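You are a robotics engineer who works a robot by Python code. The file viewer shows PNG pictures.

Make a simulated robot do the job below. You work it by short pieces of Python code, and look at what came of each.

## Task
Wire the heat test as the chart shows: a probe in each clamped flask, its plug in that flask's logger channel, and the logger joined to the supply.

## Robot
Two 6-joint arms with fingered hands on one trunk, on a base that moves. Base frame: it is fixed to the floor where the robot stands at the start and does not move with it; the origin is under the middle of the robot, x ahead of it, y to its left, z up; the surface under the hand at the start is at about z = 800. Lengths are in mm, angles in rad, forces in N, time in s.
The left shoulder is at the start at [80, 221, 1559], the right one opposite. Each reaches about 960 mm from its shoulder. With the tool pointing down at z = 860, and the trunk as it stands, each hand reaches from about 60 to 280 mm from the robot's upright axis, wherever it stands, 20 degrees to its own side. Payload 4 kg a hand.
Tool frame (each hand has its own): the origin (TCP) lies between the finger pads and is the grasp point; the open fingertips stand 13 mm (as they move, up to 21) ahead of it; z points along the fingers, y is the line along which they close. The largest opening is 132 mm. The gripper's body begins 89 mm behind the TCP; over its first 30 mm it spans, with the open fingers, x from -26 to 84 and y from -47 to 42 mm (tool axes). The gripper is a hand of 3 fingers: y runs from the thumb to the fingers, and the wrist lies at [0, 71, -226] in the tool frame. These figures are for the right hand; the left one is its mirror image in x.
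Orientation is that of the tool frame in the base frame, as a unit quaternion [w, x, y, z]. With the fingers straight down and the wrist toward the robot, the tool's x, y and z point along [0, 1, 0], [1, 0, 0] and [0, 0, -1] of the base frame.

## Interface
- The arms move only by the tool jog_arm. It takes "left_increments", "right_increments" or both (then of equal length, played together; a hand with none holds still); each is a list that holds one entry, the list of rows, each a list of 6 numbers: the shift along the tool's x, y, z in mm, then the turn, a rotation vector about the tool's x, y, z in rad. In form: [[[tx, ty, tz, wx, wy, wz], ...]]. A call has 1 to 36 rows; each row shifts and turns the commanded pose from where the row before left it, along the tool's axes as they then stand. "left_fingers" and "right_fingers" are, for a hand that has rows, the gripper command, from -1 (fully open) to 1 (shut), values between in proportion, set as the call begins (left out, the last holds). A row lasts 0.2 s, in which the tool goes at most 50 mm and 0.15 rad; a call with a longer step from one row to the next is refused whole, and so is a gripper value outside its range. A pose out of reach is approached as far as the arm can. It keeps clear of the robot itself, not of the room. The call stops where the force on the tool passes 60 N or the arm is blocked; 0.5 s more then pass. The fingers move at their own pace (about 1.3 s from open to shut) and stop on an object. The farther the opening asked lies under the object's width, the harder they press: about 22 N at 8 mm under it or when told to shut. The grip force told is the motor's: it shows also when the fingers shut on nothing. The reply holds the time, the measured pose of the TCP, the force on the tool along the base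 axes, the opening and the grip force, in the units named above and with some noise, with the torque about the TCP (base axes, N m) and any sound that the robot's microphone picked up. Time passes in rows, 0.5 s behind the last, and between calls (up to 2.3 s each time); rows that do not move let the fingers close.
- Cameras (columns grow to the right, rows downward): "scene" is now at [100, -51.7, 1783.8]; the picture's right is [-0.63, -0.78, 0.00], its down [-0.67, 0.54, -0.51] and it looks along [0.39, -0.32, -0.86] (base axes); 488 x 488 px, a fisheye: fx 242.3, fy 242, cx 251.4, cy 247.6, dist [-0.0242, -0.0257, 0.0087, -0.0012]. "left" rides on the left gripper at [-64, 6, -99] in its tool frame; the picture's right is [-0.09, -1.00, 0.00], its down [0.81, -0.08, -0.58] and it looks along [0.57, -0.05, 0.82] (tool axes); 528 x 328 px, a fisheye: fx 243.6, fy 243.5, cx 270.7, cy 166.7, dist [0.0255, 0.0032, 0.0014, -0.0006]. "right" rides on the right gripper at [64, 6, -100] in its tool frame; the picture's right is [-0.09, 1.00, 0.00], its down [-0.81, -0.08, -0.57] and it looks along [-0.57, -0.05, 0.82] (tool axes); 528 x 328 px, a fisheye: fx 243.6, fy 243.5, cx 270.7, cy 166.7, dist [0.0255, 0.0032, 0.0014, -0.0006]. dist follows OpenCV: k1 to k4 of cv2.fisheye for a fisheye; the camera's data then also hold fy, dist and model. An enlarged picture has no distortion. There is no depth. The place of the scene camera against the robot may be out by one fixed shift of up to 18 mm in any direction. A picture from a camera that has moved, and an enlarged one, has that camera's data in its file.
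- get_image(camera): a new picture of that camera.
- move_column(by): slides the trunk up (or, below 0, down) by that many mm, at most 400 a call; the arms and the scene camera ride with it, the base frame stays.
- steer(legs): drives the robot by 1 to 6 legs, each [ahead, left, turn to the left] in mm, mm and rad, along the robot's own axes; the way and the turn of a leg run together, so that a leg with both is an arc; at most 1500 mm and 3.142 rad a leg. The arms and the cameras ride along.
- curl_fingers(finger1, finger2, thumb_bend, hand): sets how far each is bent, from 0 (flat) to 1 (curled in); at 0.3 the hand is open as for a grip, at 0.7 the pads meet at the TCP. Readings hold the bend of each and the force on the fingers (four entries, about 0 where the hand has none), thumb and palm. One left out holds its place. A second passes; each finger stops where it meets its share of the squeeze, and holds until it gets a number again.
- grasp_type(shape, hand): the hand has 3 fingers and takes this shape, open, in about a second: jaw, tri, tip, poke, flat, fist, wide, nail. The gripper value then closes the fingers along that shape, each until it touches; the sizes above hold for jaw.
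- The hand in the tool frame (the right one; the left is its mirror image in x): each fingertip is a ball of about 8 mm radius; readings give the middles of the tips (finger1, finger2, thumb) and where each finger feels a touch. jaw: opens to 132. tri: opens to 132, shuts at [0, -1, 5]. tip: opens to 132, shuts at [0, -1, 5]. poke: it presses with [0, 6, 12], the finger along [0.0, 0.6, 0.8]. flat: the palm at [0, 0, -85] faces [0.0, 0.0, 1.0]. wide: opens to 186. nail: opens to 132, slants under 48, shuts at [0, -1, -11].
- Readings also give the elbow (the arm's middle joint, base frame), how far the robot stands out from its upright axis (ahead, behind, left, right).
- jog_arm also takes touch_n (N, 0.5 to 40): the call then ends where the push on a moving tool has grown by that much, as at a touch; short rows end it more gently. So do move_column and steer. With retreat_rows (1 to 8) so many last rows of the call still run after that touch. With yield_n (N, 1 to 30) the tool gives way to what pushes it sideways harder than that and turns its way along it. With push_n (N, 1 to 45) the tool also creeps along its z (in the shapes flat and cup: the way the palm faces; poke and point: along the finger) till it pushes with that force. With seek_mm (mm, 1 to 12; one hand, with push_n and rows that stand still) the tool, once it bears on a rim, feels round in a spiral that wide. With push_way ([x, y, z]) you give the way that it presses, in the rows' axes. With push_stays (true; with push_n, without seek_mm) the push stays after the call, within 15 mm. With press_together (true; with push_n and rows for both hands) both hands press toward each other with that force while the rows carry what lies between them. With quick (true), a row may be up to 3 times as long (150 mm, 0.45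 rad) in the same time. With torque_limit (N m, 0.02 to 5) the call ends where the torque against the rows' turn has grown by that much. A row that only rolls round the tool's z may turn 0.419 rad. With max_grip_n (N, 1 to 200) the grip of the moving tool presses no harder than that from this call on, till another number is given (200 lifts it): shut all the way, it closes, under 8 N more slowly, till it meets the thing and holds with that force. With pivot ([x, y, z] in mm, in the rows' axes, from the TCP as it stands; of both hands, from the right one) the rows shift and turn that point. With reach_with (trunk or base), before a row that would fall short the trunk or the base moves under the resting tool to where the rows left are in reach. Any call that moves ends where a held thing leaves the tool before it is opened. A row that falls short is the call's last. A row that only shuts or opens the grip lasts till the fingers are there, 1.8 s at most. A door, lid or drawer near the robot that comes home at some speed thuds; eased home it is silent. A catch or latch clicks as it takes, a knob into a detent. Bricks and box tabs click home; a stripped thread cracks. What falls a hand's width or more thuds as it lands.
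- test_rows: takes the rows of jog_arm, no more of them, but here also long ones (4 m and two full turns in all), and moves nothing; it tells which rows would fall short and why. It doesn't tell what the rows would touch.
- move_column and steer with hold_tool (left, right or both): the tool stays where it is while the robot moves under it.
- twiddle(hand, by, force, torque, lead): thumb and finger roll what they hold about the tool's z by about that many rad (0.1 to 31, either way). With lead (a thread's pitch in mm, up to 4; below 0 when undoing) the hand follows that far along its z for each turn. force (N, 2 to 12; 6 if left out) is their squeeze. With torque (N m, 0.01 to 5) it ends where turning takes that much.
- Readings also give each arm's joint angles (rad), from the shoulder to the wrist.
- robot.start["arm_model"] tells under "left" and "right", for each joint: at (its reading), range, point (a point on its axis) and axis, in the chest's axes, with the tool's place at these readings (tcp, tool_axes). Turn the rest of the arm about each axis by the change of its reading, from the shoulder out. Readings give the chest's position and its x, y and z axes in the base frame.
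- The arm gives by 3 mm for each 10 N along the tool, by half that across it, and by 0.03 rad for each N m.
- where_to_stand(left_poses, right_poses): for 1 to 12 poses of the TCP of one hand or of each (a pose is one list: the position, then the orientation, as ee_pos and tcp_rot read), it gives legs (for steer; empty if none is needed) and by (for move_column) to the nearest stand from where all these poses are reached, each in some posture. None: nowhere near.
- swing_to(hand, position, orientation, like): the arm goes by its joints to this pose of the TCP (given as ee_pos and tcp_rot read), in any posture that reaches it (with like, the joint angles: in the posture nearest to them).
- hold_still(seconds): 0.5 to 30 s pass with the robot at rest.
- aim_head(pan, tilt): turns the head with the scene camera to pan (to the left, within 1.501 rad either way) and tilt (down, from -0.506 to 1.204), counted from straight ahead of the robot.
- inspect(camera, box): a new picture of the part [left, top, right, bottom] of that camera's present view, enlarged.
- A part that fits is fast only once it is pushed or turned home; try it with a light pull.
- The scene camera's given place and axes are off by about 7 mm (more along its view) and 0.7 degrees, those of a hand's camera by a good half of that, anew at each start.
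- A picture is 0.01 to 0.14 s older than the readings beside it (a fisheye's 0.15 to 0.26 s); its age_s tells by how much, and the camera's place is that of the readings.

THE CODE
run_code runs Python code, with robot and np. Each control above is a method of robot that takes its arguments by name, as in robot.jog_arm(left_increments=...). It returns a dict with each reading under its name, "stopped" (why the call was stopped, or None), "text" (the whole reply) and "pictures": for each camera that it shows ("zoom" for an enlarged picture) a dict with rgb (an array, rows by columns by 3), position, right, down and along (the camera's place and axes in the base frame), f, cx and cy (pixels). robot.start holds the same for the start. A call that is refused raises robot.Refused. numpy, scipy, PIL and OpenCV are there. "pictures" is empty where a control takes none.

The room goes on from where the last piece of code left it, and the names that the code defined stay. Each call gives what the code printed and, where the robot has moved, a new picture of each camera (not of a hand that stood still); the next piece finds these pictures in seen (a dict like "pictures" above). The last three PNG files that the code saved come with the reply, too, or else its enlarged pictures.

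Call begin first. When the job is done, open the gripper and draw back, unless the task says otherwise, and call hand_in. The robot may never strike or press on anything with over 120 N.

Request:
begin()

```text
The code runs in /workdir/runs/start0.
time_s: 0.0
left_ee_pos: [681.8, 33.3, 1135.2]
left_tcp_rot: [0.0, 0.707, 0.707, 0.0]
left_ft_force: [-0.3, -0.6, -0.4]
left_moment: [-0.02, 0.01, -0.02]
left_finger_gap: 131.6
left_gripper_force: 0.0
left_shape: jaw
left_bend: [0.3, 0.3, 0.3]
left_finger forces: [0.0, 0.0, 0.1, 0.1, 0.0, 0.1]
left_fingertips: [[-11.9, 74.0, 4.5], [12.4, 73.8, 4.9], [0.1, -75.0, 4.0]]
left_joint angles: [-0.274, 1.265, 0.0, 0.066, 0.192, -1.998, 0.293]
left_elbow: [434.4, 119.1, 1480.8]
right_ee_pos: [600.9, -221.9, 942.1]
right_tcp_rot: [0.0, 0.707, 0.707, -0.001]
right_ft_force: [0.4, 0.3, 0.2]
right_moment: [0.0, 0.02, 0.01]
right_finger_gap: 132.0
right_gripper_force: 0.1
right_shape: jaw
right_bend: [0.3, 0.3, 0.3]
right_finger forces: [0.0, 0.0, 0.1, 0.0, 0.0, 0.1]
right_fingertips: [[13.1, 73.6, 5.3], [-11.6, 73.4, 5.0], [0.6, -75.5, 3.7]]
right_joint angles: [0.0, 0.677, 0.0, 0.648, 0.0, -2.019, 0.0]
right_elbow: [345.6, -224.8, 1291.6]
trunk travel left (down, up): [-812.0, 28.0]
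robot x, y, heading: [-1.1, 1.7, 0.002]
stands out: [814.0, 290.0, 308.0, 293.0]
chest position: [5.9, 0.9, 1560.8]
chest axes: [[1.0, 0.0, -0.004], [0.0, 1.0, 0.0006], [0.004, -0.0006, 1.0]]
head pan, tilt: [-0.677, 1.035]
at 0 s; pictures: scene, right, left
```

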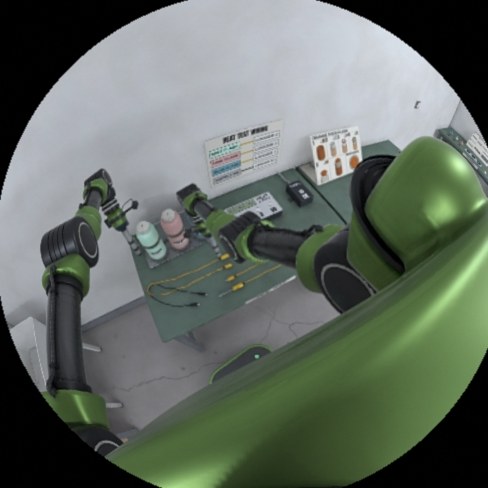

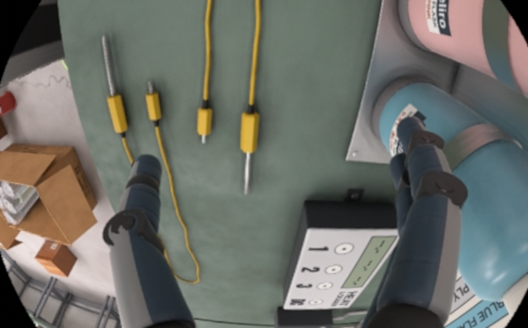

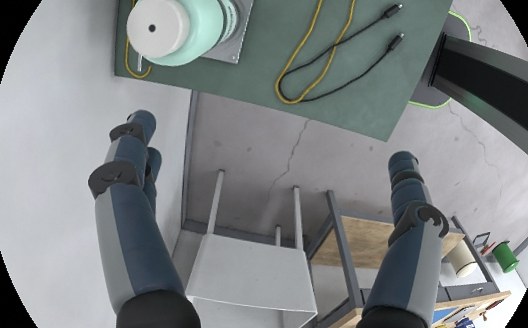

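```python
print(robot.start.keys())
for k,v in robot.start['pictures'].items():
    print(k,{a:(b if a!='rgb' else b.shape) for a,b in v.items()})
print(robot.start['arm_model'])
r=robot.inspect(camera='scene',box=[195,110,295,200])
r=robot.inspect(camera='scene',box=[120,180,250,320])
r=robot.inspect(camera='scene',box=[215,120,375,280])
print(r['text'])
```

```text
dict_keys(['stopped', 'text', 'time_s', 'left_ee_pos', 'left_tcp_rot', 'left_ft_force', 'left_moment', 'left_finger_gap', 'left_gripper_force', 'left_shape', 'left_bend', 'left_finger forces', 'left_fingertips', 'left_joint angles', 'left_elbow', 'right_ee_pos', 'right_tcp_rot', 'right_ft_force', 'right_moment', 'right_finger_gap', 'right_gripper_force', 'right_shape', 'right_bend', 'right_finger forces', 'right_fingertips', 'right_joint angles', 'right_elbow', 'trunk travel left (down, up)', 'robot x, y, heading', 'stands out', 'chest position', 'chest axes', 'head pan, tilt', 'pictures', 'arm_model'])
scene {'position': array([ 100. ,  -51.7, 1783.8]), 'right': array([-0.627, -0.779,  0.002]), 'down': array([-0.672 ,  0.5395, -0.5073]), 'along': array([ 0.3941, -0.3194, -0.8618]), 'f': 242.3, 'cx': 251.4, 'cy': 247.6, 'fy': 242.0, 'dist': array([-0.0242, -0.0257,  0.0087, -0.0012]), 'model': 'fisheye', 'age_s': 0.237, 'rgb': (488, 488, 3)}
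right {'position': array([ 606. , -159.3, 1040.6]), 'right': array([ 0.9958, -0.092 , -0.0013]), 'down': array([-0.0747, -0.816 ,  0.5731]), 'along': array([-0.0539, -0.5706, -0.8195]), 'f': 243.6, 'cx': 270.7, 'cy': 166.7, 'fy': 243.5, 'dist': array([ 0.0255,  0.0032,  0.0014, -0.0006]), 'model': 'fisheye', 'age_s': 0.228, 'rgb': (328, 528, 3)}
left {'position': array([ 686.2,  -31.1, 1235. ]), 'right': array([-0.9958, -0.0921, -0.001 ]), 'down': array([-0.076 ,  0.8147,  0.5749]), 'along': array([-0.0521,  0.5726, -0.8182]), 'f': 243.6, 'cx': 270.7, 'cy': 166.7, 'fy': 243.5, 'dist': array([ 0.0255,  0.0032,  0.0014, -0.0006]), 'model': 'fisheye', 'age_s': 0.217, 'rgb': (328, 528, 3)}
{'left': {'at': [-0.27419, 1.26449, 0.0, 0.06702, 0.19181, -1.99823, 0.29356], 'range': [[-1.8675, 1.8675], [-1.15192, 2.16421], [0.0, 0.0], [0.03491, 2.56563], [-2.86234, 2.86234], [-2.00713, 2.00713], [-3.00197, 3.00197]], 'point': [[73.4, 221.8, 103.9], [73.8, 221.7, 0.3], [177.2, 192.7, -33.2], [429.3, 121.8, -75.1], [523.3, 95.4, -137.5], [741.0, 34.1, -191.7], [696.5, 34.1, -245.8]], 'axis': [[-0.004, 0.0006, 1.0], [-0.2708, -0.9626, -0.0005], [0.0, 0.0, 0.0], [-0.2708, -0.9626, -0.0005], [-0.9361, 0.2633, 0.2331], [-0.2231, -0.9571, 0.1849], [0.6353, 0.0011, 0.7723]], 'slides': [False, False, False, False, False, False, False], 'tcp': [672.5, 33.9, -418.0], 'tool_axes': [[-0.0003, 1.0, -0.0011], [1.0, 0.0003, 0.0097], [0.0097, -0.0011, -1.0]]}, 'right': {'at': [0.0, 0.67719, 0.0, 0.64717, 0.0, -2.01987, 0.0], 'range': [[-1.8675, 1.8675], [-1.15192, 2.16421], [0.0, 0.0], [0.03491, 2.56563], [-2.86234, 2.86234], [-2.00713, 2.00713], [-3.00197, 3.00197]], 'point': [[73.4, -219.9, 104.2], [73.8, -219.9, 0.6], [144.7, -220.0, -86.8], [339.5, -220.1, -266.8], [436.6, -220.1, -330.0], [662.3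, -220.1, -385.8], [617.7, -220.2, -439.7]], 'axis': [[0.004, -0.0006, -1.0], [0.0, -1.0, 0.0006], [0.0, 0.0, 0.0], [0.0, -1.0, 0.0006], [0.9707, -0.0002, -0.2401], [0.0, -1.0, 0.0006], [-0.6377, -0.0005, -0.7703]], 'slides': [False, False, False, False, False, False, False], 'tcp': [593.1, -220.3, -611.9], 'tool_axes': [[0.0, 1.0, -0.0007], [1.0, 0.0, 0.0066], [0.0066, -0.0007, -1.0]]}}
2.46 times; it has an f, cx and cy of its own
at 0 s; pictures: 002_zoom.png, 003_zoom.png, 004_zoom.png
```

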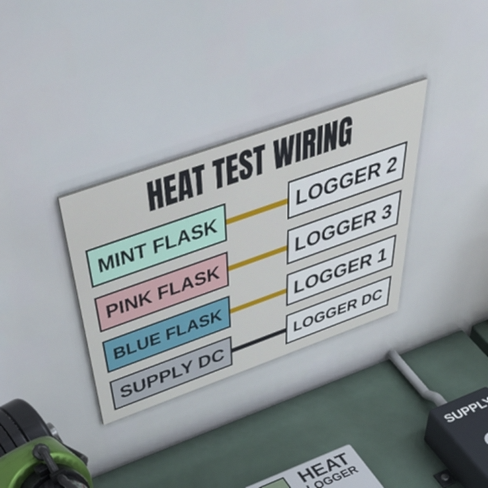

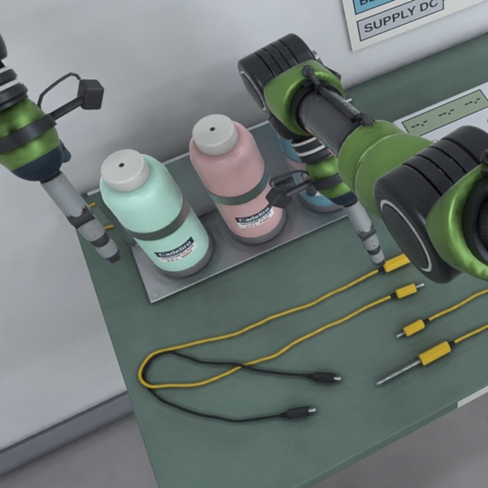

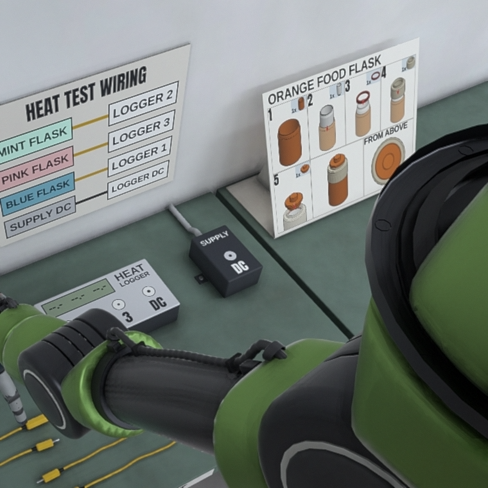

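```python
import cv2, json
from PIL import Image, ImageDraw
from scipy.spatial.transform import Rotation as Rot
np.set_printoptions(precision=3,suppress=True,linewidth=160)
def ray(p,u,v):
    x=(u-p['cx'])/p['f']; y=(v-p['cy'])/p.get('fy',p['f'])
    if p.get('model')=='fisheye' and p.get('dist') is not None and np.any(np.array(p['dist'])!=0):
        td=np.hypot(x,y); k=p['dist']; t=td
        for i in range(20):
            t=td/(1+k[0]*t**2+k[1]*t**4+k[2]*t**6+k[3]*t**8)
        s=np.sin(t)/max(td,1e-9); d=np.array([x*s,y*s,np.cos(t)])
    else:
        d=np.array([x,y,1.0])
    d=d[0]*np.array(p['right'])+d[1]*np.array(p['down'])+d[2]*np.array(p['along'])
    return np.array(p['position'],float),d/np.linalg.norm(d)
def proj(p,P):
    d=np.array(P,float)-p['position']; x,y,z=d@p['right'],d@p['down'],d@p['along']
    if p.get('model')=='fisheye':
        r=np.hypot(x,y); t=np.arctan2(r,z); k=p['dist']; td=t*(1+k[0]*t**2+k[1]*t**4+k[2]*t**6+k[3]*t**8)
        return np.array([p['cx']+p['f']*td*x/max(r,1e-9),p['cy']+p.get('fy',p['f'])*td*y/max(r,1e-9)])
    return np.array([p['cx']+p['f']*x/z,p['cy']+p.get('fy',p['f'])*y/z])
def onz(p,u,v,z):
    o,d=ray(p,u,v); return o+d*(z-o[2])/d[2]
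def tri(*obs):
    A=np.zeros((3,3));b=np.zeros(3);R=[]
    for p,u,v in obs:
        o,d=ray(p,u,v);M=np.eye(3)-np.outer(d,d);A+=M;b+=M@o;R.append((o,M))
    X=np.linalg.solve(A,b)
    return X,[round(float(np.linalg.norm(M@(X-o))),2) for o,M in R]
def q2R(q): return Rot.from_quat([q[1],q[2],q[3],q[0]]).as_matrix()
def R2q(R):
    q=Rot.from_matrix(R).as_quat(); return [float(q[3]),float(q[0]),float(q[1]),float(q[2])]
def show(p,name,box=None,s=2):
    im=Image.fromarray(p['rgb'] if isinstance(p,dict) else p)
    if box: im=im.crop(box)
    im=im.resize((int(im.width*s),int(im.height*s)),Image.LANCZOS); im.save(name)
r=robot.inspect(camera='left',box=[90,0,270,110]); z=r['pictures']['zoom']; print({a:(b if a!='rgb' else b.shape) for a,b in z.items()})
r=robot.inspect(camera='right',box=[80,20,300,220])
r=robot.inspect(camera='right',box=[260,170,440,328])
```

```text
{'position': array([ 686.2,  -31.1, 1235. ]), 'right': array([-0.996, -0.092, -0.001]), 'down': array([-0.076,  0.815,  0.575]), 'along': array([-0.052,  0.573, -0.818]), 'f': 481.5, 'cx': 529.3, 'cy': 565.2, 'age_s': 0.217, 'rgb': (528, 528, 3)}
at 0 s; pictures: 005_zoom.png, 006_zoom.png, 007_zoom.png
```

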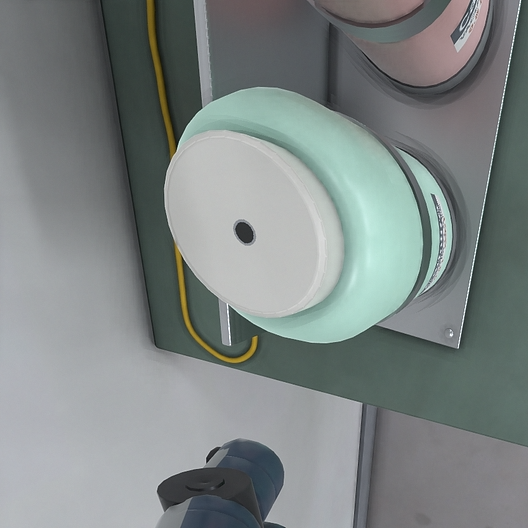

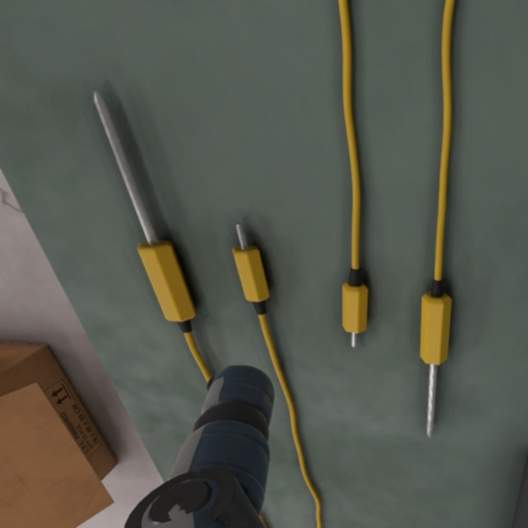

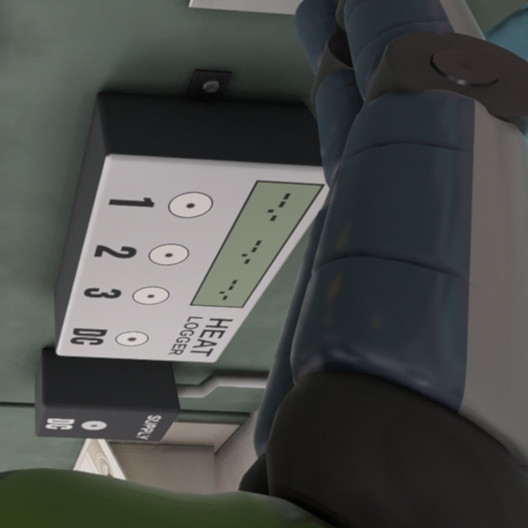

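```python
S=robot.start['pictures']
sc,rc,lc=S['scene'],S['right'],S['left']
for n,(u,v) in dict(probeA_tip=(104,36),probeA_body=(118,113),plugA=(153,105),plugB=(205,122),probeB_body=(250,132),probeB_tip=(246,193),plate_corner=(346,160),loggerfoot=(354,195),loopA=(190,283)).items():
    print(n,onz(rc,u,v,805))
for n,(u,v) in dict(tablecorner_far=(115,75),table_near=(388,141),blackplug1=(393,10),blackplug2=(397,41),loop=(280,95),plate=(238,63)).items():
    print(n,onz(lc,u,v,802))
print(tri((sc,142,225),(lc,152,28)))
for n,(u,v) in dict(supply=(303,195),logger=(262,208),tabl=(164,341),ch1=(210,197),ch2=(278,174)).items():
    print(n,onz(sc,u,v,830 if n in('supply','logger') else 800))
```

```text
probeA_tip [ 433.156 -142.351  805.   ]
probeA_body [ 420.716 -231.278  805.   ]
plugA [ 470.417 -229.998  805.   ]
plugB [ 525.405 -258.334  805.   ]
probeB_body [ 572.425 -275.678  805.   ]
probeB_tip [ 555.061 -361.568  805.   ]
plate_corner [ 680.8   -321.812  805.   ]
loggerfoot [ 697.624 -379.723  805.   ]
loopA [ 393.622 -605.706  805.   ]
tablecorner_far [987.928  78.371 802.   ]
table_near [410.991 180.232 802.   ]
blackplug1 [476.594 -81.453 802.   ]
blackplug2 [455.793 -27.533 802.   ]
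loop [656.449 109.578 802.   ]
plate [736.314  55.557 802.   ]
(array([ 750.009,  -34.675, 1100.472]), [10.65, 10.65])
supply [ 619.586 -833.369  830.   ]
logger [ 685.514 -594.961  830.   ]
tabl [424.864 154.715 800.   ]
ch1 [ 946.972 -441.655  800.   ]
ch2 [ 850.63 -863.87  800.  ]
at 0 s; pictures: none, as the robot has not moved
```

```python
ST=dict(robot.start)
def upd(r):
    for k,v in r.items():
        if k!='pictures': ST[k]=v
    return r
def pose(h): return np.array(ST[h+'_ee_pos'],float),q2R(ST[h+'_tcp_rot'])
def brief(r,h=None):
    hs=[h] if h else ['left','right']
    for h in hs:
        print(h,'t',r['time_s'],'pos',r[h+'_ee_pos'],'q',r[h+'_tcp_rot'],'F',r[h+'_ft_force'],'M',r[h+'_moment'],'gap',r[h+'_finger_gap'],'grip',r[h+'_gripper_force'],'J',r[h+'_joint angles'])
    if r['stopped']: print('STOPPED',r['stopped'])
    first=r['text'].split('time_s')[0].strip()
    if first: print('>>',first)
def mkrows(P0,R0,P1,R1,step=30,astep=0.12,n=None):
    rv=Rot.from_matrix(R0.T@R1).as_rotvec(); d=np.array(P1,float)-P0
    if n is None: n=max(1,int(np.ceil(max(np.linalg.norm(d)/step,np.linalg.norm(rv)/astep))))
    rows=[];R=R0.copy();dR=Rot.from_rotvec(rv/n).as_matrix()
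    for i in range(n):
        rows.append([float(a) for a in list(R.T@d/n)+list(rv/n)]);R=R@dR
    return rows
def go(h,P=None,R=None,step=30,astep=0.12,f=None,quiet=False,still=0,**kw):
    P0,R0=pose(h)
    if P is None:P=P0
    if R is None:R=R0
    rows=mkrows(P0,R0,P,R,step,astep)+[[0.0]*6]*still
    for i in range(0,len(rows),36):
        a={h+'_increments':[rows[i:i+36]]}
        if f is not None:a[h+'_fingers']=f
        r=upd(robot.jog_arm(**a,**kw))
        if r['stopped']:break
    if not quiet: brief(r,h)
    return r
def test(h,P,R,step=30,astep=0.12):
    P0,R0=pose(h); rows=mkrows(P0,R0,P,R,step,astep)
    if len(rows)>36: rows=mkrows(P0,R0,P,R,n=36)
    r=robot.test_rows(**{h+'_increments':[rows]}); return r
RD=np.array([[0,1,0],[1,0,0],[0,0,-1.]]).T
def Rz(a): return Rot.from_euler('z',a,degrees=True).as_matrix()
def Rx(a): return Rot.from_euler('x',a,degrees=True).as_matrix()
def Ry(a): return Rot.from_euler('y',a,degrees=True).as_matrix()
r=test('right',[560,-260,1150],RD);print(r)
r=go('right',[560,-260,1150],RD);print(r['text'])
```

```text
{'stopped': None, 'text': 'right hand would fall short: row 1, 2, 3, 4, 5, 6, 7, 8 (row 1: joint 5 at its end (1 is at the shoulder); short by 26.0 mm and 0.0 rad; no clear posture reaches the last pose from here; with reach_with the robot looks for a place from which the rows are in reach)\nright fingertips at the last pose, as now bent (base frame): [[632.0, -247.0, 1147.0], [632.0, -271.0, 1147.0], [483.0, -259.0, 1148.0]]', 'right hand would fall short': 'row 1, 2, 3, 4, 5, 6, 7, 8 (row 1: joint 5 at its end (1 is at the shoulder); short by 26.0 mm and 0.0 rad; no clear posture reaches the last pose from here; with reach_with the robot looks for a place from which the rows are in reach)', 'right fingertips at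 the last pose, as now bent (base frame)': [[632.0, -247.0, 1147.0], [632.0, -271.0, 1147.0], [483.0, -259.0, 1148.0]], 'pictures': {}}
right t 0.9 pos [601.1, -222.6, 943.9] q [-0.001, 0.707, 0.707, 0.0] F [0.8, -0.1, -1.0] M [0.01, -0.02, 0.01] gap 132.0 grip 0.0 J [0.002, 0.679, 0.0, 0.649, 0.0, -2.025, -0.002]
time_s: 0.9
left_ee_pos: [682.0, 33.6, 1135.5]
left_tcp_rot: [-0.001, 0.707, 0.707, 0.0]
left_ft_force: [1.4, -0.3, -0.4]
left_moment: [0.01, 0.0, -0.03]
left_finger_gap: 131.6
left_gripper_force: 0.1
left_shape: jaw
left_bend: [0.3, 0.3, 0.3]
left_finger forces: [0.1, 0.1, 0.0, 0.1, 0.0, 0.0]
left_fingertips: [[-11.9, 74.0, 4.5], [12.4, 73.8, 4.9], [0.1, -75.0, 4.0]]
left_joint angles: [-0.274, 1.255, 0.0, 0.091, 0.192, -2.012, 0.297]
left_elbow: [434.1, 121.8, 1476.6]
right_ee_pos: [601.1, -222.6, 943.9]
right_tcp_rot: [-0.001, 0.707, 0.707, 0.0]
right_ft_force: [0.8, -0.1, -1.0]
right_moment: [0.01, -0.02, 0.01]
right_finger_gap: 132.0
right_gripper_force: 0.0
right_shape: jaw
right_bend: [0.3, 0.3, 0.3]
right_finger forces: [0.0, 0.0, 0.1, 0.1, 0.1, 0.0]
right_fingertips: [[13.1, 73.6, 5.3], [-11.6, 73.4, 5.0], [0.6, -75.5, 3.7]]
right_joint angles: [0.002, 0.679, 0.0, 0.649, 0.0, -2.025, -0.002]
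right_elbow: [345.6, -224.8, 1291.6]
right hand out of reach, approached as far as the arm can: row 1 (row 1: joint 5 at its end (1 is at the shoulder); short by 26.0 mm and 0.0 rad)
right joints allow a turn about the tool's z of: [2.967, -2.967]
trunk travel left (down, up): [-812.0, 28.0]
robot x, y, heading: [-1.1, 1.7, 0.002]
stands out: [815.0, 290.0, 308.0, 294.0]
chest position: [5.8, 0.9, 1560.8]
chest axes: [[1.0, 0.0, -0.0039], [0.0, 1.0, 0.0006], [0.0039, -0.0006, 1.0]]
head pan, tilt: [-0.677, 1.035]
at 1 s; pictures: scene
```

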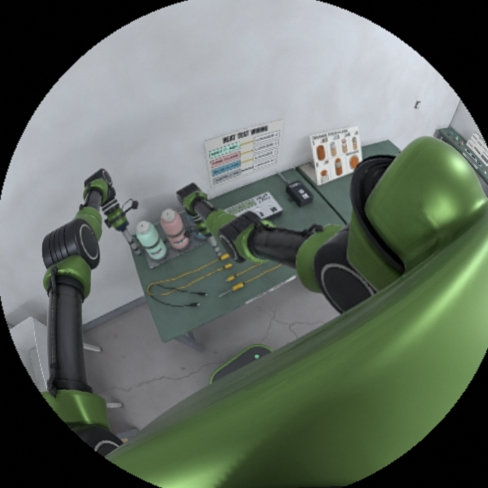

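```python
from scipy.optimize import least_squares
AM=robot.start['arm_model']
def rotax(a,t):
    a=np.array(a,float);a=a/np.linalg.norm(a);K=np.array([[0,-a[2],a[1]],[a[2],0,-a[0]],[-a[1],a[0],0]])
    return np.eye(3)+np.sin(t)*K+(1-np.cos(t))*K@K
IDX=[0,1,3,4,5,6]
def chest():
    return np.array(ST['chest position'],float),np.array(ST['chest axes'],float).T
def fk(h,q,ch=None,pts=False):
    m=AM[h];R=np.eye(3);t=np.zeros(3);out=[]
    for i in IDX:
        p=np.array(m['point'][i]);out.append(R@p+t)
        Ri=rotax(m['axis'][i],q[i]-m['at'][i]);ti=p-Ri@p
        t=R@ti+t;R=R@Ri
    P=R@np.array(m['tcp'])+t;RT=R@np.array(m['tool_axes']).T
    c,C=ch if ch is not None else chest()
    if pts: return c+C@P,C@RT,[c+C@o for o in out]
    return c+C@P,C@RT
for h in('left','right'):
    print(fk(h,ST[h+'_joint angles'],pts=True),pose(h))
def ik(h,P,R,q0=None,ch=None):
    m=AM[h];lo=np.array([m['range'][i][0] for i in IDX]);hi=np.array([m['range'][i][1] for i in IDX])
    if q0 is None:q0=ST[h+'_joint angles']
    x0=np.clip(np.array([q0[i] for i in IDX]),lo+1e-3,hi-1e-3)
    def full(x):return [x[0],x[1],0,x[2],x[3],x[4],x[5]]
    def res(x):
        p,r=fk(h,full(x),ch);return np.r_[p-P,200*Rot.from_matrix(R.T@r).as_rotvec()]
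    s=least_squares(res,x0,bounds=(lo,hi),max_nfev=60)
    return np.array(full(s.x)),float(np.linalg.norm(s.fun)),float(min((s.x-lo).min(),(hi-s.x).min()))
def ikall(h,P,R,ch=None):
    out=[];az=0
    for j5 in(-2.2,-1,0,1,2.2):
        for j6 in(-1,1):
            for j7 in(-2,0,2):
                q,e,mg=ik(h,P,R,[0,0.7,0,1,j5,j6,j7],ch)
                if e<1 and not any(np.abs(q-o[0]).max()<0.05 for o in out): out.append((q,mg))
    return out
import time;t=time.time()
print(ikall('right',np.array([560,-260,1150.]),RD),time.time()-t)
print(ikall('right',np.array([560,-260,1150.]),Ry(-30)@RD))
print(ikall('right',np.array([560,-260,860.]),Rz(90)@RD))
print(ikall('right',np.array([560,-260,860.]),Rz(-90)@RD))
```

```text
(array([ 677.762,   35.169, 1141.347]), array([[-0.001,  1.   ,  0.007],
       [ 1.   ,  0.001,  0.001],
       [ 0.001,  0.007, -1.   ]]), [array([  79.605,  222.638, 1664.547]), array([  79.601,  222.6  , 1560.945]), array([ 434.108,  123.014, 1480.601]), array([ 528.736,   96.426, 1419.236]), array([ 746.981,   34.99 , 1367.43 ]), array([ 702.31 ,   35.072, 1313.471])]) (array([ 682. ,   33.6, 1135.5]), array([[ 0.   ,  1.   , -0.001],
       [ 1.   ,  0.   ,  0.001],
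       [ 0.001, -0.001, -1.   ]]))
(array([ 597.097, -219.886,  948.213]), array([[ 0.   ,  1.   ,  0.001],
       [ 1.   , -0.   ,  0.001],
       [ 0.001,  0.001, -1.   ]]), [array([  79.606, -219.063, 1664.582]), array([  79.602, -219.   , 1560.98 ]), array([ 344.744, -219.57 , 1293.023]), array([ 441.829, -219.726, 1229.798]), array([ 667.515, -220.144, 1173.939]), array([ 622.625, -220.122, 1120.279])]) (array([ 601.1, -222.6,  943.9]), array([[ 0.   ,  1.   , -0.001],
       [ 1.   ,  0.   ,  0.001],
       [ 0.001, -0.001, -1.   ]]))
[] 2.2623281478881836
[]
[(array([-0.062,  0.354,  0.   ,  0.919, -0.712, -1.383, -1.33 ]), 0.6243533504284837), (array([-0.062,  0.354,  0.   ,  0.919,  2.43 ,  1.383,  1.811]), 0.4323412547318388)]
[(array([ 0.229,  0.4  ,  0.   ,  0.847, -2.461,  1.465, -1.951]), 0.4016899606518365), (array([ 0.228,  0.4  ,  0.   ,  0.848,  0.681, -1.465,  1.191]), 0.5418694197609191)]
at 1 s; pictures: none, as the robot has not moved
```

```python
def path(h,P1,R1,n=10,P0=None,R0=None,q0=None,ch=None,pr=True):
    if P0 is None:P0,R0=pose(h)
    q=q0 if q0 is not None else ST[h+'_joint angles']
    rv=Rot.from_matrix(R0.T@R1).as_rotvec();worst=0;mm=9
    for i in range(1,n+1):
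        s=i/n;q,e,mg=ik(h,P0+(np.array(P1)-P0)*s,R0@Rot.from_rotvec(rv*s).as_matrix(),q,ch)
        worst=max(worst,e);mm=min(mm,mg)
        if pr:print(i,q,round(e,1),round(mg,2))
    return q,worst,mm
path('right',[580,-240,940],Rz(90)@RD)
print(test('right',[580,-240,940],Rz(90)@RD)['text'])
for P in ([560,-300,1000],[560,-300,1100],[560,-500,1100],[650,-600,1050]):
    print(P,ikall('right',np.array(P),Rz(90)@RD))
```

```text
1 [-0.009  0.701  0.     0.594 -0.103 -1.987 -0.156] 0.0 0.02
2 [-0.025  0.673  0.     0.643 -0.201 -1.987 -0.307] 0.0 0.02
3 [-0.04   0.64   0.     0.702 -0.296 -1.978 -0.46 ] 0.0 0.03
4 [-0.054  0.603  0.     0.767 -0.386 -1.957 -0.612] 0.0 0.05
5 [-0.067  0.562  0.     0.835 -0.467 -1.923 -0.763] 0.0 0.08
6 [-0.078  0.52   0.     0.904 -0.538 -1.878 -0.91 ] 0.0 0.13
7 [-0.087  0.477  0.     0.974 -0.597 -1.821 -1.053] 0.0 0.19
8 [-0.094  0.434  0.     1.042 -0.643 -1.754 -1.192] 0.0 0.25
9 [-0.098  0.39   0.     1.108 -0.676 -1.678 -1.328] 0.0 0.33
10 [-0.099  0.347  0.     1.172 -0.694 -1.595 -1.462] 0.0 0.41
every row is in reach
right fingertips at the last pose, as now bent (base frame): [[566.0, -165.0, 935.0], [590.0, -165.0, 935.0], [578.0, -314.0, 936.0]]
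[560, -300, 1000] [(array([ 0.021,  0.27 ,  0.   ,  1.457, -0.703, -1.677, -1.688]), 0.32994758134640567), (array([0.021, 0.27 , 0.   , 1.457, 2.439, 1.677, 1.453]), 0.3299337280635224)]
[560, -300, 1100] [(array([ 0.021,  0.32 ,  0.   ,  1.683, -0.742, -1.884, -1.874]), 0.12286235384197042), (array([0.021, 0.32 , 0.   , 1.683, 2.4  , 1.884, 1.267]), 0.12285321642190628)]
[560, -500, 1100] [(array([ 0.413,  0.434,  0.   ,  1.51 , -0.63 , -1.609, -2.118]), 0.3976440163727495), (array([0.413, 0.434, 0.   , 1.51 , 2.511, 1.61 , 1.023]), 0.3509898888553331)]
[650, -600, 1050] [(array([ 0.498,  0.883,  0.   ,  0.574, -0.661, -1.168, -1.892]), 0.5388329507206521), (array([0.498, 0.883, 0.   , 0.574, 2.481, 1.168, 1.249]), 0.38170423134951736)]
at 1 s; pictures: scene
```

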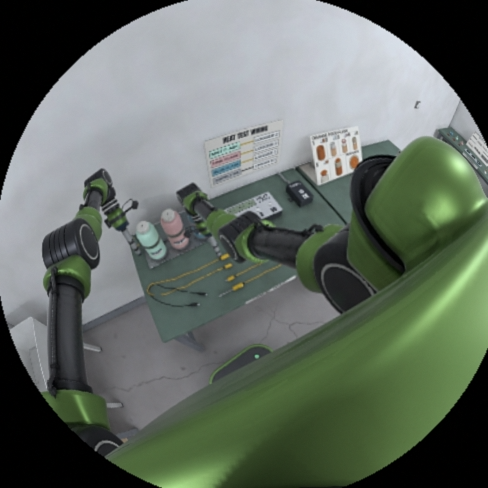

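```python
RF=Rz(90)@RD
PIC={}
def snap(name,cam):
    r=robot.get_image(camera=cam);PIC[name]=r['pictures'][cam];return PIC[name]
def zoom(name,cam,box):
    r=robot.inspect(camera=cam,box=box);PIC[name]=r['pictures']['zoom'];return PIC[name]
go('right',[575,-240,940],RF)
go('right',[560,-330,1080],RF)
show(snap('r1','right'),'a.png')
go('right',[560,-560,1080],RF)
show(snap('r2','right'),'b.png')
```

```text
right t 5.0 pos [572.1, -240.3, 939.1] q [-0.002, 0.0, 1.0, -0.002] F [-0.7, 0.4, 0.6] M [0.01, 0.01, 0.03] gap 132.0 grip 0.0 J [-0.108, 0.312, 0.0, 1.234, -0.698, -1.62, -1.473]
right t 6.9 pos [560.4, -329.7, 1081.5] q [0.0, 0.0, 1.0, 0.001] F [0.3, 0.9, -0.5] M [-0.03, 0.0, 0.01] gap 132.0 grip 0.1 J [0.08, 0.3, 0.0, 1.667, -0.719, -1.819, -1.888]
right t 9.1 pos [560.0, -558.9, 1077.6] q [0.002, -0.001, 1.0, 0.001] F [-0.2, -0.4, 0.4] M [0.01, 0.0, -0.04] gap 132.0 grip 0.1 J [0.511, 0.478, 0.0, 1.386, -0.593, -1.487, -2.147]
at 9 s; pictures: scene, right, a.png, b.png
```

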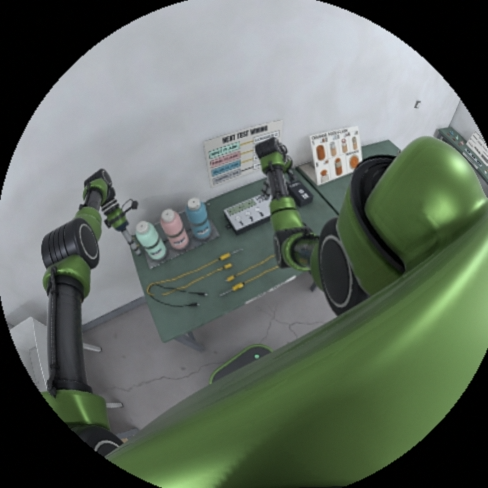

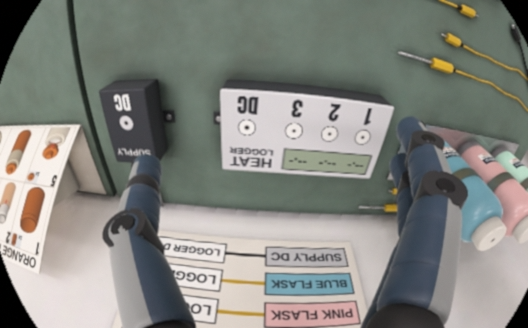

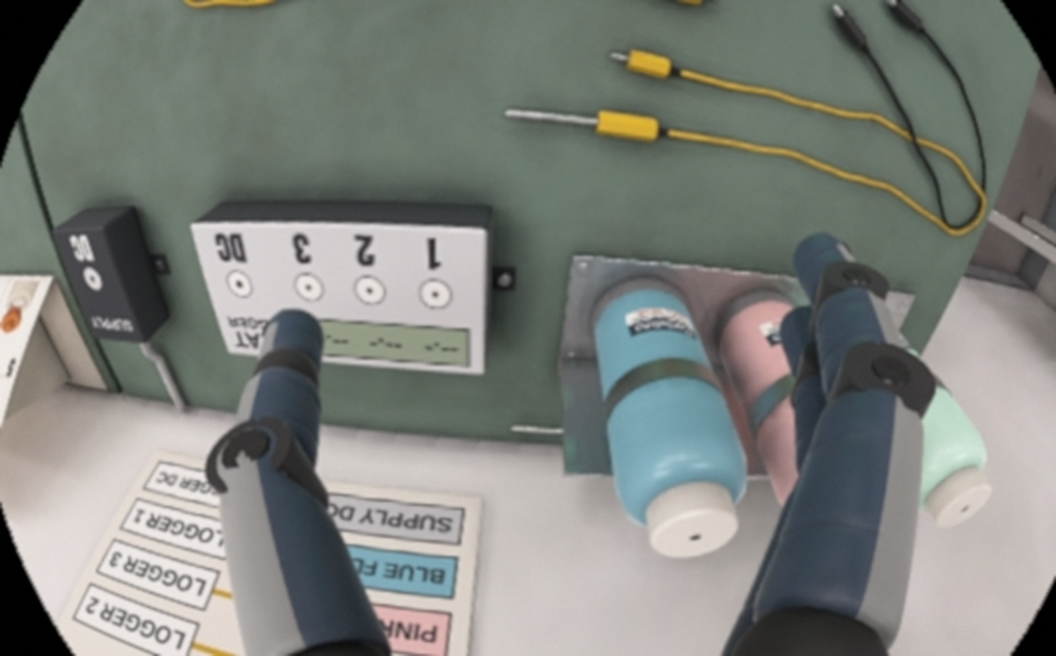

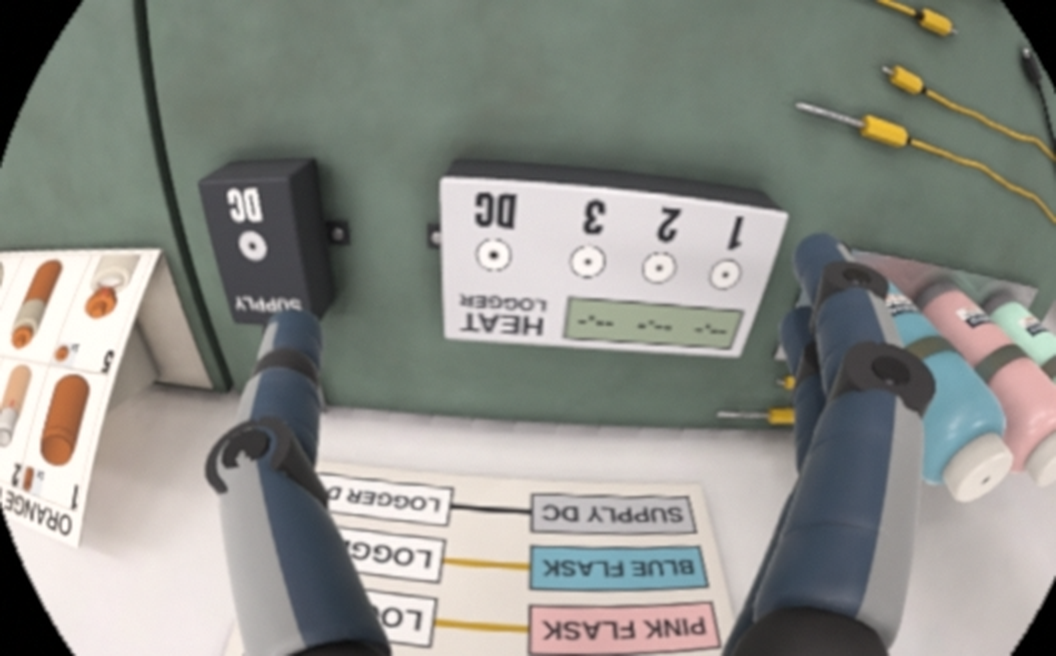

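```python
zoom('r2z','right',[340,160,440,240])
zoom('s1','scene',[125,185,235,295])
zoom('s2','scene',[135,225,295,325])
```

```text
at 9 s; pictures: 019_zoom.png, 020_zoom.png, 021_zoom.png
```

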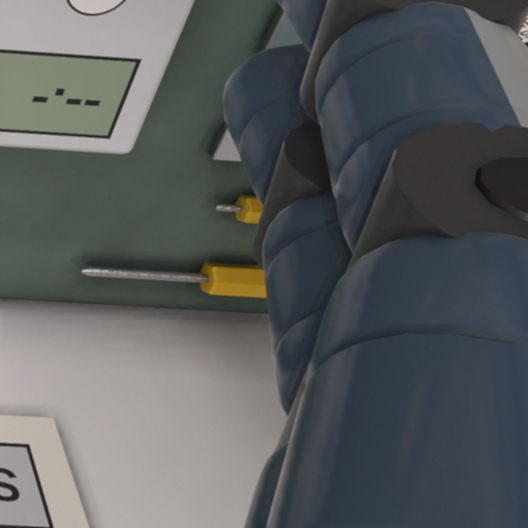

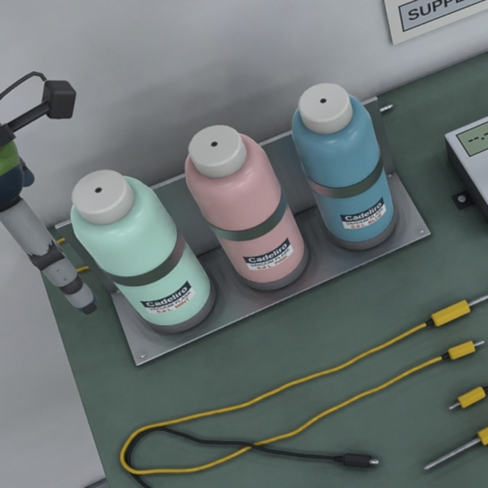

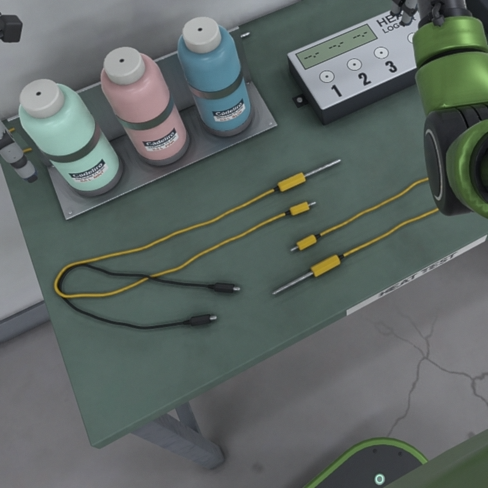

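```python
def h2(n,u,v,s=2):return (PIC[n],(u+.5)/s-.5,(v+.5)/s-.5)
def Z(n,u,v):return (PIC[n],u,v)
pts=dict(ch1=[(435,294),(725,274)],ch2=[(370,290),(659,268)],ch3=[(308,287),(588,261)],dc=[(239,284),(493,255)],sup=[(93,279),(253,246)],
 blue=[(696,537),(985,480)],Btip=[(506,114),(797,105)],Bplugtip=[(612,57),(884,69)],Ctip=[(512,429),(718,414)],screwS=[(161,263),(339,232)],
 L1=[(192,224),(441,177)],L2=[(486,226),(788,212)],L3=[(483,373),(742,356)],L4=[(229,352),(446,338)],wallcorner=[(110,392),(222,391)])
for k,(a,b) in pts.items():
    print(k,*tri(h2('r1',*a),h2('r2',*b)))
print('blue',tri(h2('r1',696,537),h2('r2',985,480),Z('s1',323,101)))
print('mint',tri(h2('r1',966,510),Z('s1',98,189),(lc,152,28)))
print('pink',onz(PIC['s1'],214,144,1050),onz(PIC['s1'],323,101,1050),onz(PIC['s1'],98,189,1050))
for n,(u,v) in dict(Cplugtip=(216,208),Cplugfront=(238,208),Ctip=(82,272),Cfront=(203,279),plate=(212,160),wall1=(0,299),wall2=(265,312)).items():print(n,onz(PIC['r2z'],u,v,803))
```

```text
ch1 [ 680.819 -426.444  851.26 ] [0.32, 0.32]
ch2 [ 672.372 -480.671  849.76 ] [0.63, 0.63]
ch3 [ 662.18  -535.4    850.471] [0.3, 0.3]
dc [ 651.542 -606.081  848.167] [0.41, 0.41]
sup [ 619.285 -808.508  843.012] [0.12, 0.12]
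blue [ 754.694 -256.182 1034.763] [0.62, 0.62]
Btip [ 554.493 -356.598  806.238] [0.28, 0.28]
Bplugtip [ 517.131 -275.184  808.428] [0.24, 0.24]
Ctip [ 884.688 -392.645  806.048] [0.48, 0.48]
screwS [ 638.901 -751.766  790.019] [0.61, 0.61]
L1 [ 588.639 -635.337  843.716] [0.45, 0.45]
L2 [ 629.477 -377.572  848.843] [1.0, 1.0]
L3 [ 763.624 -400.519  853.389] [0.86, 0.86]
L4 [ 725.034 -657.771  845.885] [0.86, 0.86]
wallcorner [ 806.381 -971.623  803.205] [1.19, 1.19]
blue (array([ 745.792, -267.163, 1044.208]), [9.06, 3.53, 10.49])
mint (array([ 782.357,  -32.099, 1048.305]), [4.16, 13.29, 11.96])
pink [ 771.129 -158.131 1050.   ] [ 750.943 -274.27  1050.   ] [ 792.169  -42.42  1050.   ]
Cplugtip [ 849.524 -327.681  803.   ]
Cplugfront [ 850.596 -316.183  803.   ]
Ctip [ 890.722 -391.799  803.   ]
Cfront [ 902.526 -324.043  803.   ]
plate [ 816.407 -336.347  803.   ]
wall1 [ 908.135 -435.348  803.   ]
wall2 [ 933.051 -283.372  803.   ]
at 9 s; pictures: none, as the robot has not moved
```

```python
def fing(h,f,n=1,**kw):
    r=upd(robot.jog_arm(**{h+'_increments':[[[0.0]*6]*n],h+'_fingers':f},**kw));return r
ims=[]
for sh in('tip','tri','nail','jaw'):
    r=upd(robot.grasp_type(shape=sh,hand='right'));print(sh,r['right_fingertips'],r['right_finger_gap'])
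    for f in(0.5,0.8):
        r=fing('right',f);print('  ',f,r['right_fingertips'],r['right_finger_gap'],r['right_bend'],r['time_s'])
    ims.append(snap('t','right')['rgb'])
show(np.vstack([np.hstack(ims[:2]),np.hstack(ims[2:])]),'a.png',s=1.3)
```

```text
tip [[13.1, 73.6, 5.3], [-11.6, 73.4, 5.0], [0.6, -75.5, 3.7]] 132.0
   0.5 [[11.3, 24.4, 5.0], [-12.5, 23.9, 5.1], [-0.3, -25.1, 3.7]] 30.5 [0.6, 0.6, 0.61] 12.4
   0.8 [[11.7, 13.3, 5.1], [-11.5, 12.1, 5.3], [-0.1, -15.7, 4.8]] 13.3 [0.67, 0.67, 0.66] 14.0
tri [[11.4, 72.2, 6.4], [-12.0, 71.7, 6.0], [-0.6, -73.1, 5.2]] 130.7
   0.5 [[12.4, 24.3, 5.0], [-12.1, 24.5, 5.2], [-0.5, -24.2, 4.3]] 32.6 [0.61, 0.61, 0.6] 17.1
   0.8 [[12.4, 13.4, 4.8], [-12.8, 14.8, 5.1], [-0.3, -14.5, 3.4]] 12.2 [0.67, 0.67, 0.66] 18.5
nail [[11.7, 72.4, 6.0], [-12.0, 72.2, 6.6], [-0.6, -72.0, 3.8]] 129.8
   0.5 [[12.1, 23.8, -10.9], [-11.7, 24.1, -10.7], [-0.1, -25.8, -11.1]] 32.9 [0.65, 0.65, 0.48] 21.8
   0.8 [[12.2, 15.2, -11.1], [-12.3, 15.0, -11.3], [0.2, -16.1, -12.4]] 13.9 [0.71, 0.71, 0.51] 22.9
jaw [[12.6, 73.1, 6.9], [-11.8, 72.7, 6.4], [-0.6, -74.5, 5.6]] 131.6
   0.5 [[12.1, 25.2, 5.0], [-12.0, 24.6, 5.0], [-0.2, -23.7, 4.4]] 32.4 [0.6, 0.6, 0.6] 26.0
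   0.8 [[11.6, 13.8, 4.8], [-12.1, 13.7, 5.4], [-0.4, -15.3, 3.6]] 11.9 [0.66, 0.66, 0.67] 27.6
at 28 s; pictures: scene, right, a.png
```

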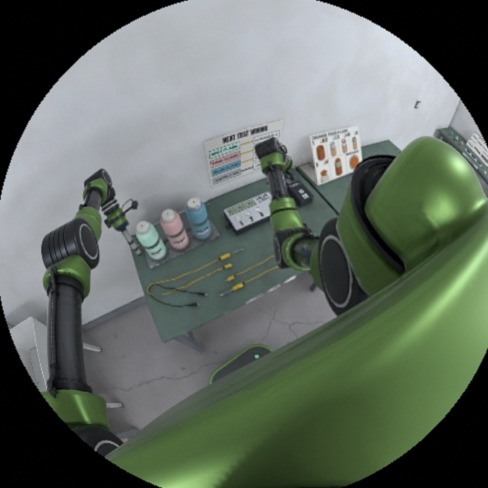

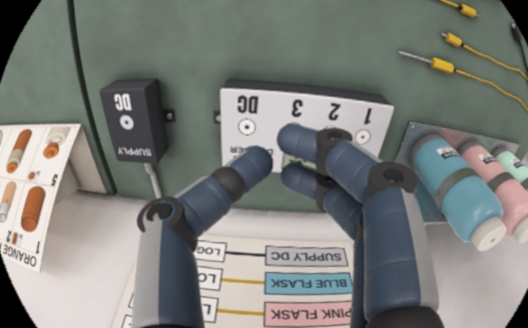

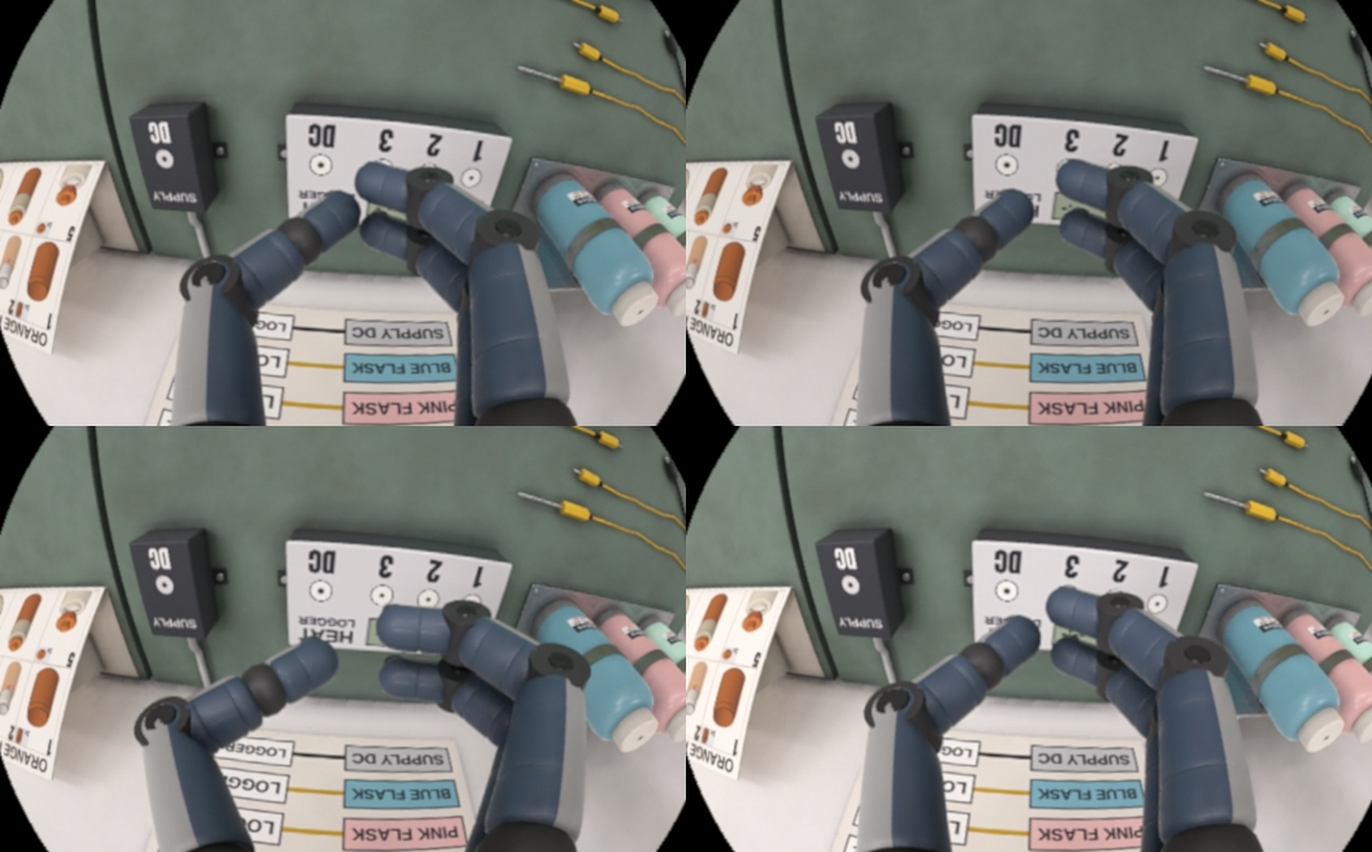

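```python
TA=-9.26;RT=Rz(TA)
def T2B(p):return RT@np.array(p,float)
def B2T(p):return RT.T@np.array(p,float)
def Rtool(z,x):
    z=np.array(z,float);z/=np.linalg.norm(z);x=np.array(x,float);x-=z*(x@z);x/=np.linalg.norm(x)
    return RT@np.array([x,np.cross(z,x),z]).T
def tpose(h):
    P,R=pose(h);return B2T(P),RT.T@R
for k,(a,b) in dict(chartA=[(481,497),(703,487)],chartB=[(463,508),(695,497)],chartC=[(460,545),(696,533)]).items():
    X,e=tri(h2('r1',*a),h2('r2',*b));print(k,B2T(X),e)
for nm,P,R in [('flip',[800,-330,1080],Rtool([0.5,0,-0.87],[0,-1,0])),('flip2',[820,-330,1000],Rtool([0.5,0.3,-0.87],[0,-1,0])),('RF',[760,-330,1050],Rtool([0.3,0,-1],[-1,0,0])),('RF45',[800,-330,1050],Rtool([0.4,0,-1],[-1,-1,0]))]:
    print(nm,ikall('right',T2B(P),R))
print(tpose('right'),tpose('left'))
```

```text
chartA [ 966.23  -273.627  882.302] [2.72, 2.72]
chartB [ 957.135 -289.951  902.763] [1.7, 1.7]
chartC [ 974.438 -290.498  935.301] [0.87, 0.87]
flip [(array([ 0.4  ,  0.406,  0.   ,  1.306, -2.701,  0.545, -0.467]), 0.1612567734666137), (array([ 0.4  ,  0.406,  0.   ,  1.306,  0.44 , -0.545,  2.675]), 0.3274421887196137)]
flip2 [(array([ 0.5  ,  0.617,  0.   ,  0.699, -1.772,  0.551, -1.272]), 0.6641372027335419), (array([ 0.5  ,  0.616,  0.   ,  0.699,  1.369, -0.551,  1.87 ]), 0.6644091064517571)]
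RF [(array([ 0.254,  0.587,  0.   ,  1.088, -0.686, -1.369, -1.521]), 0.637921297285706), (array([0.254, 0.587, 0.   , 1.088, 2.456, 1.369, 1.62 ]), 0.40647842314802496)]
RF45 [(array([ 0.298,  0.507,  0.   ,  1.146, -0.511, -0.756, -2.223]), 0.7790488806875766), (array([0.298, 0.507, 0.   , 1.147, 2.631, 0.756, 0.918]), 0.23165294476375697)]
(array([ 642.851, -461.571, 1077.4  ]), array([[-0.987, -0.163,  0.004],
       [-0.163,  0.987,  0.003],
       [-0.004,  0.002, -1.   ]])) (array([ 667.375,  142.447, 1135.5  ]), array([[-0.161,  0.987, -0.002],
       [ 0.987,  0.161,  0.001],
       [ 0.001, -0.001, -1.   ]]))
at 28 s; pictures: none, as the robot has not moved
```

```python
R=Rtool([0.4,0,-1],[-1,-1.3,0]);P=T2B([820,-340,1060])
print(path('right',P,R,pr=False));print(test('right',P,R)['text'])
go('right',P,R,f=-0.2)
show(snap('r3','right'),'a.png')
```

```text
(array([ 0.324,  0.564,  0.   ,  1.075, -0.404, -0.671, -2.412]), 3.623093728422062e-12, 0.5904490316937814)
every row is in reach
right fingertips at the last pose, as now bent (base frame): [[740.0, -468.0, 1050.0], [756.0, -450.0, 1055.0], [767.0, -479.0, 1062.0]]
right t 29.9 pos [755.9, -469.3, 1059.9] q [0.159, -0.379, 0.906, -0.099] F [0.9, -0.4, 0.1] M [0.01, -0.04, -0.02] gap 80.3 grip 0.0 J [0.328, 0.553, 0.0, 1.105, -0.387, -0.686, -2.431]
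at 30 s; pictures: scene, right, a.png
```

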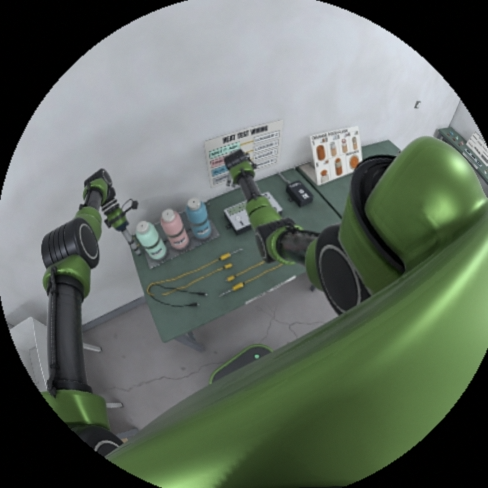

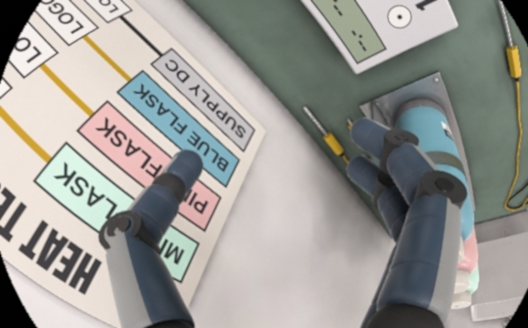

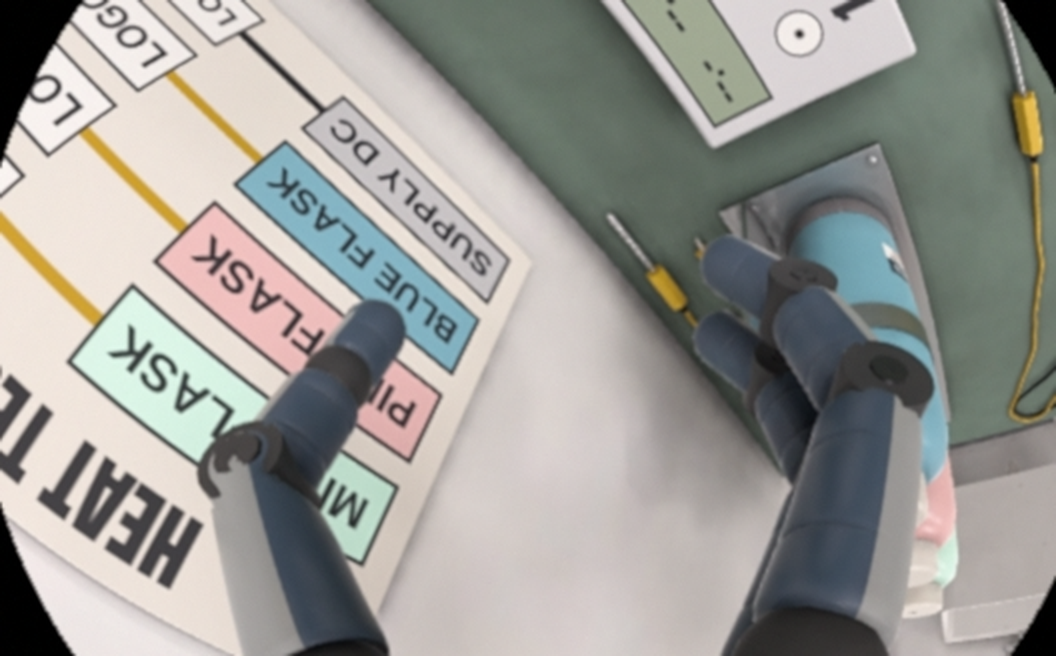

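```python
X,e=tri(h2('r1',481,497),h2('r2',703,487),h2('r3',531,263));print('chart corner',B2T(X),e)
X,e=tri(h2('r1',512,429),h2('r2',718,414),h2('r3',609,214));print('Ctip',B2T(X),e)
X,e=tri(h2('r1',435,294),h2('r2',725,274),h2('r3',799,33));print('ch1',B2T(X),e)
X,e=tri(h2('r1',572,256),h2('r3',878,143));print('platecorner',B2T(X),e)
for uv in[(370,0),(560,200),(780,470),(718,212)]:print(B2T(onz(*h2('r3',*uv),800)))
for R,P in[(Rtool([0.2,0,-1],[-0.5,-1,0]),[860,-310,1040]),(Rtool([0.25,0.1,-1],[-0.3,-1,0]),[870,-300,1040])]:
    print(path('right',T2B(P),R,pr=False), fk('right',path('right',T2B(P),R,pr=False)[0],pts=True)[2][-2:]@RT)
```

```text
chart corner [ 967.996 -273.771  881.105] [2.77, 2.83, 0.94]
Ctip [ 934.842 -245.717  806.947] [0.52, 0.93, 0.93]
ch1 [ 738.673 -311.619  853.777] [0.8, 1.27, 1.04]
platecorner [ 720.953 -202.052  806.971] [0.57, 0.57]
[ 961.897 -503.734  800.   ]
[ 965.329 -276.562  800.   ]
[968.964 217.6   800.   ]
[ 857.645 -200.577  800.   ]
(array([ 0.276,  0.89 ,  0.   ,  0.485, -0.394, -0.547, -2.519]), 1.1208727825633196e-11, 0.4497299740457963) [[ 753.499 -278.798 1248.764]
 [ 803.611 -298.652 1204.164]]
(array([ 0.312,  0.896,  0.   ,  0.455,  0.029, -0.433, -2.978]), 6.552733995101871e-11, 0.02434275350038284) [[ 749.272 -301.819 1243.284]
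 [ 804.354 -309.356 1200.815]]
at 30 s; pictures: none, as the robot has not moved
```

```python
go('right',T2B([860,-310,1040]),Rtool([0.2,0,-1],[-0.5,-1,0]),f=-0.8)
show(snap('r4','right'),'a.png')
print(tpose('right'))
```

```text
right t 31.1 pos [801.3, -445.8, 1042.0] q [0.08, -0.455, 0.885, -0.06] F [0.6, 0.1, 0.0] M [-0.02, 0.02, -0.01] gap 118.4 grip 0.1 J [0.278, 0.848, 0.0, 0.576, -0.372, -0.586, -2.545]
(array([ 862.594, -311.049, 1042.   ]), array([[-0.435, -0.878,  0.199],
       [-0.896,  0.443, -0.001],
       [-0.087, -0.179, -0.98 ]]))
at 31 s; pictures: scene, right, a.png
```

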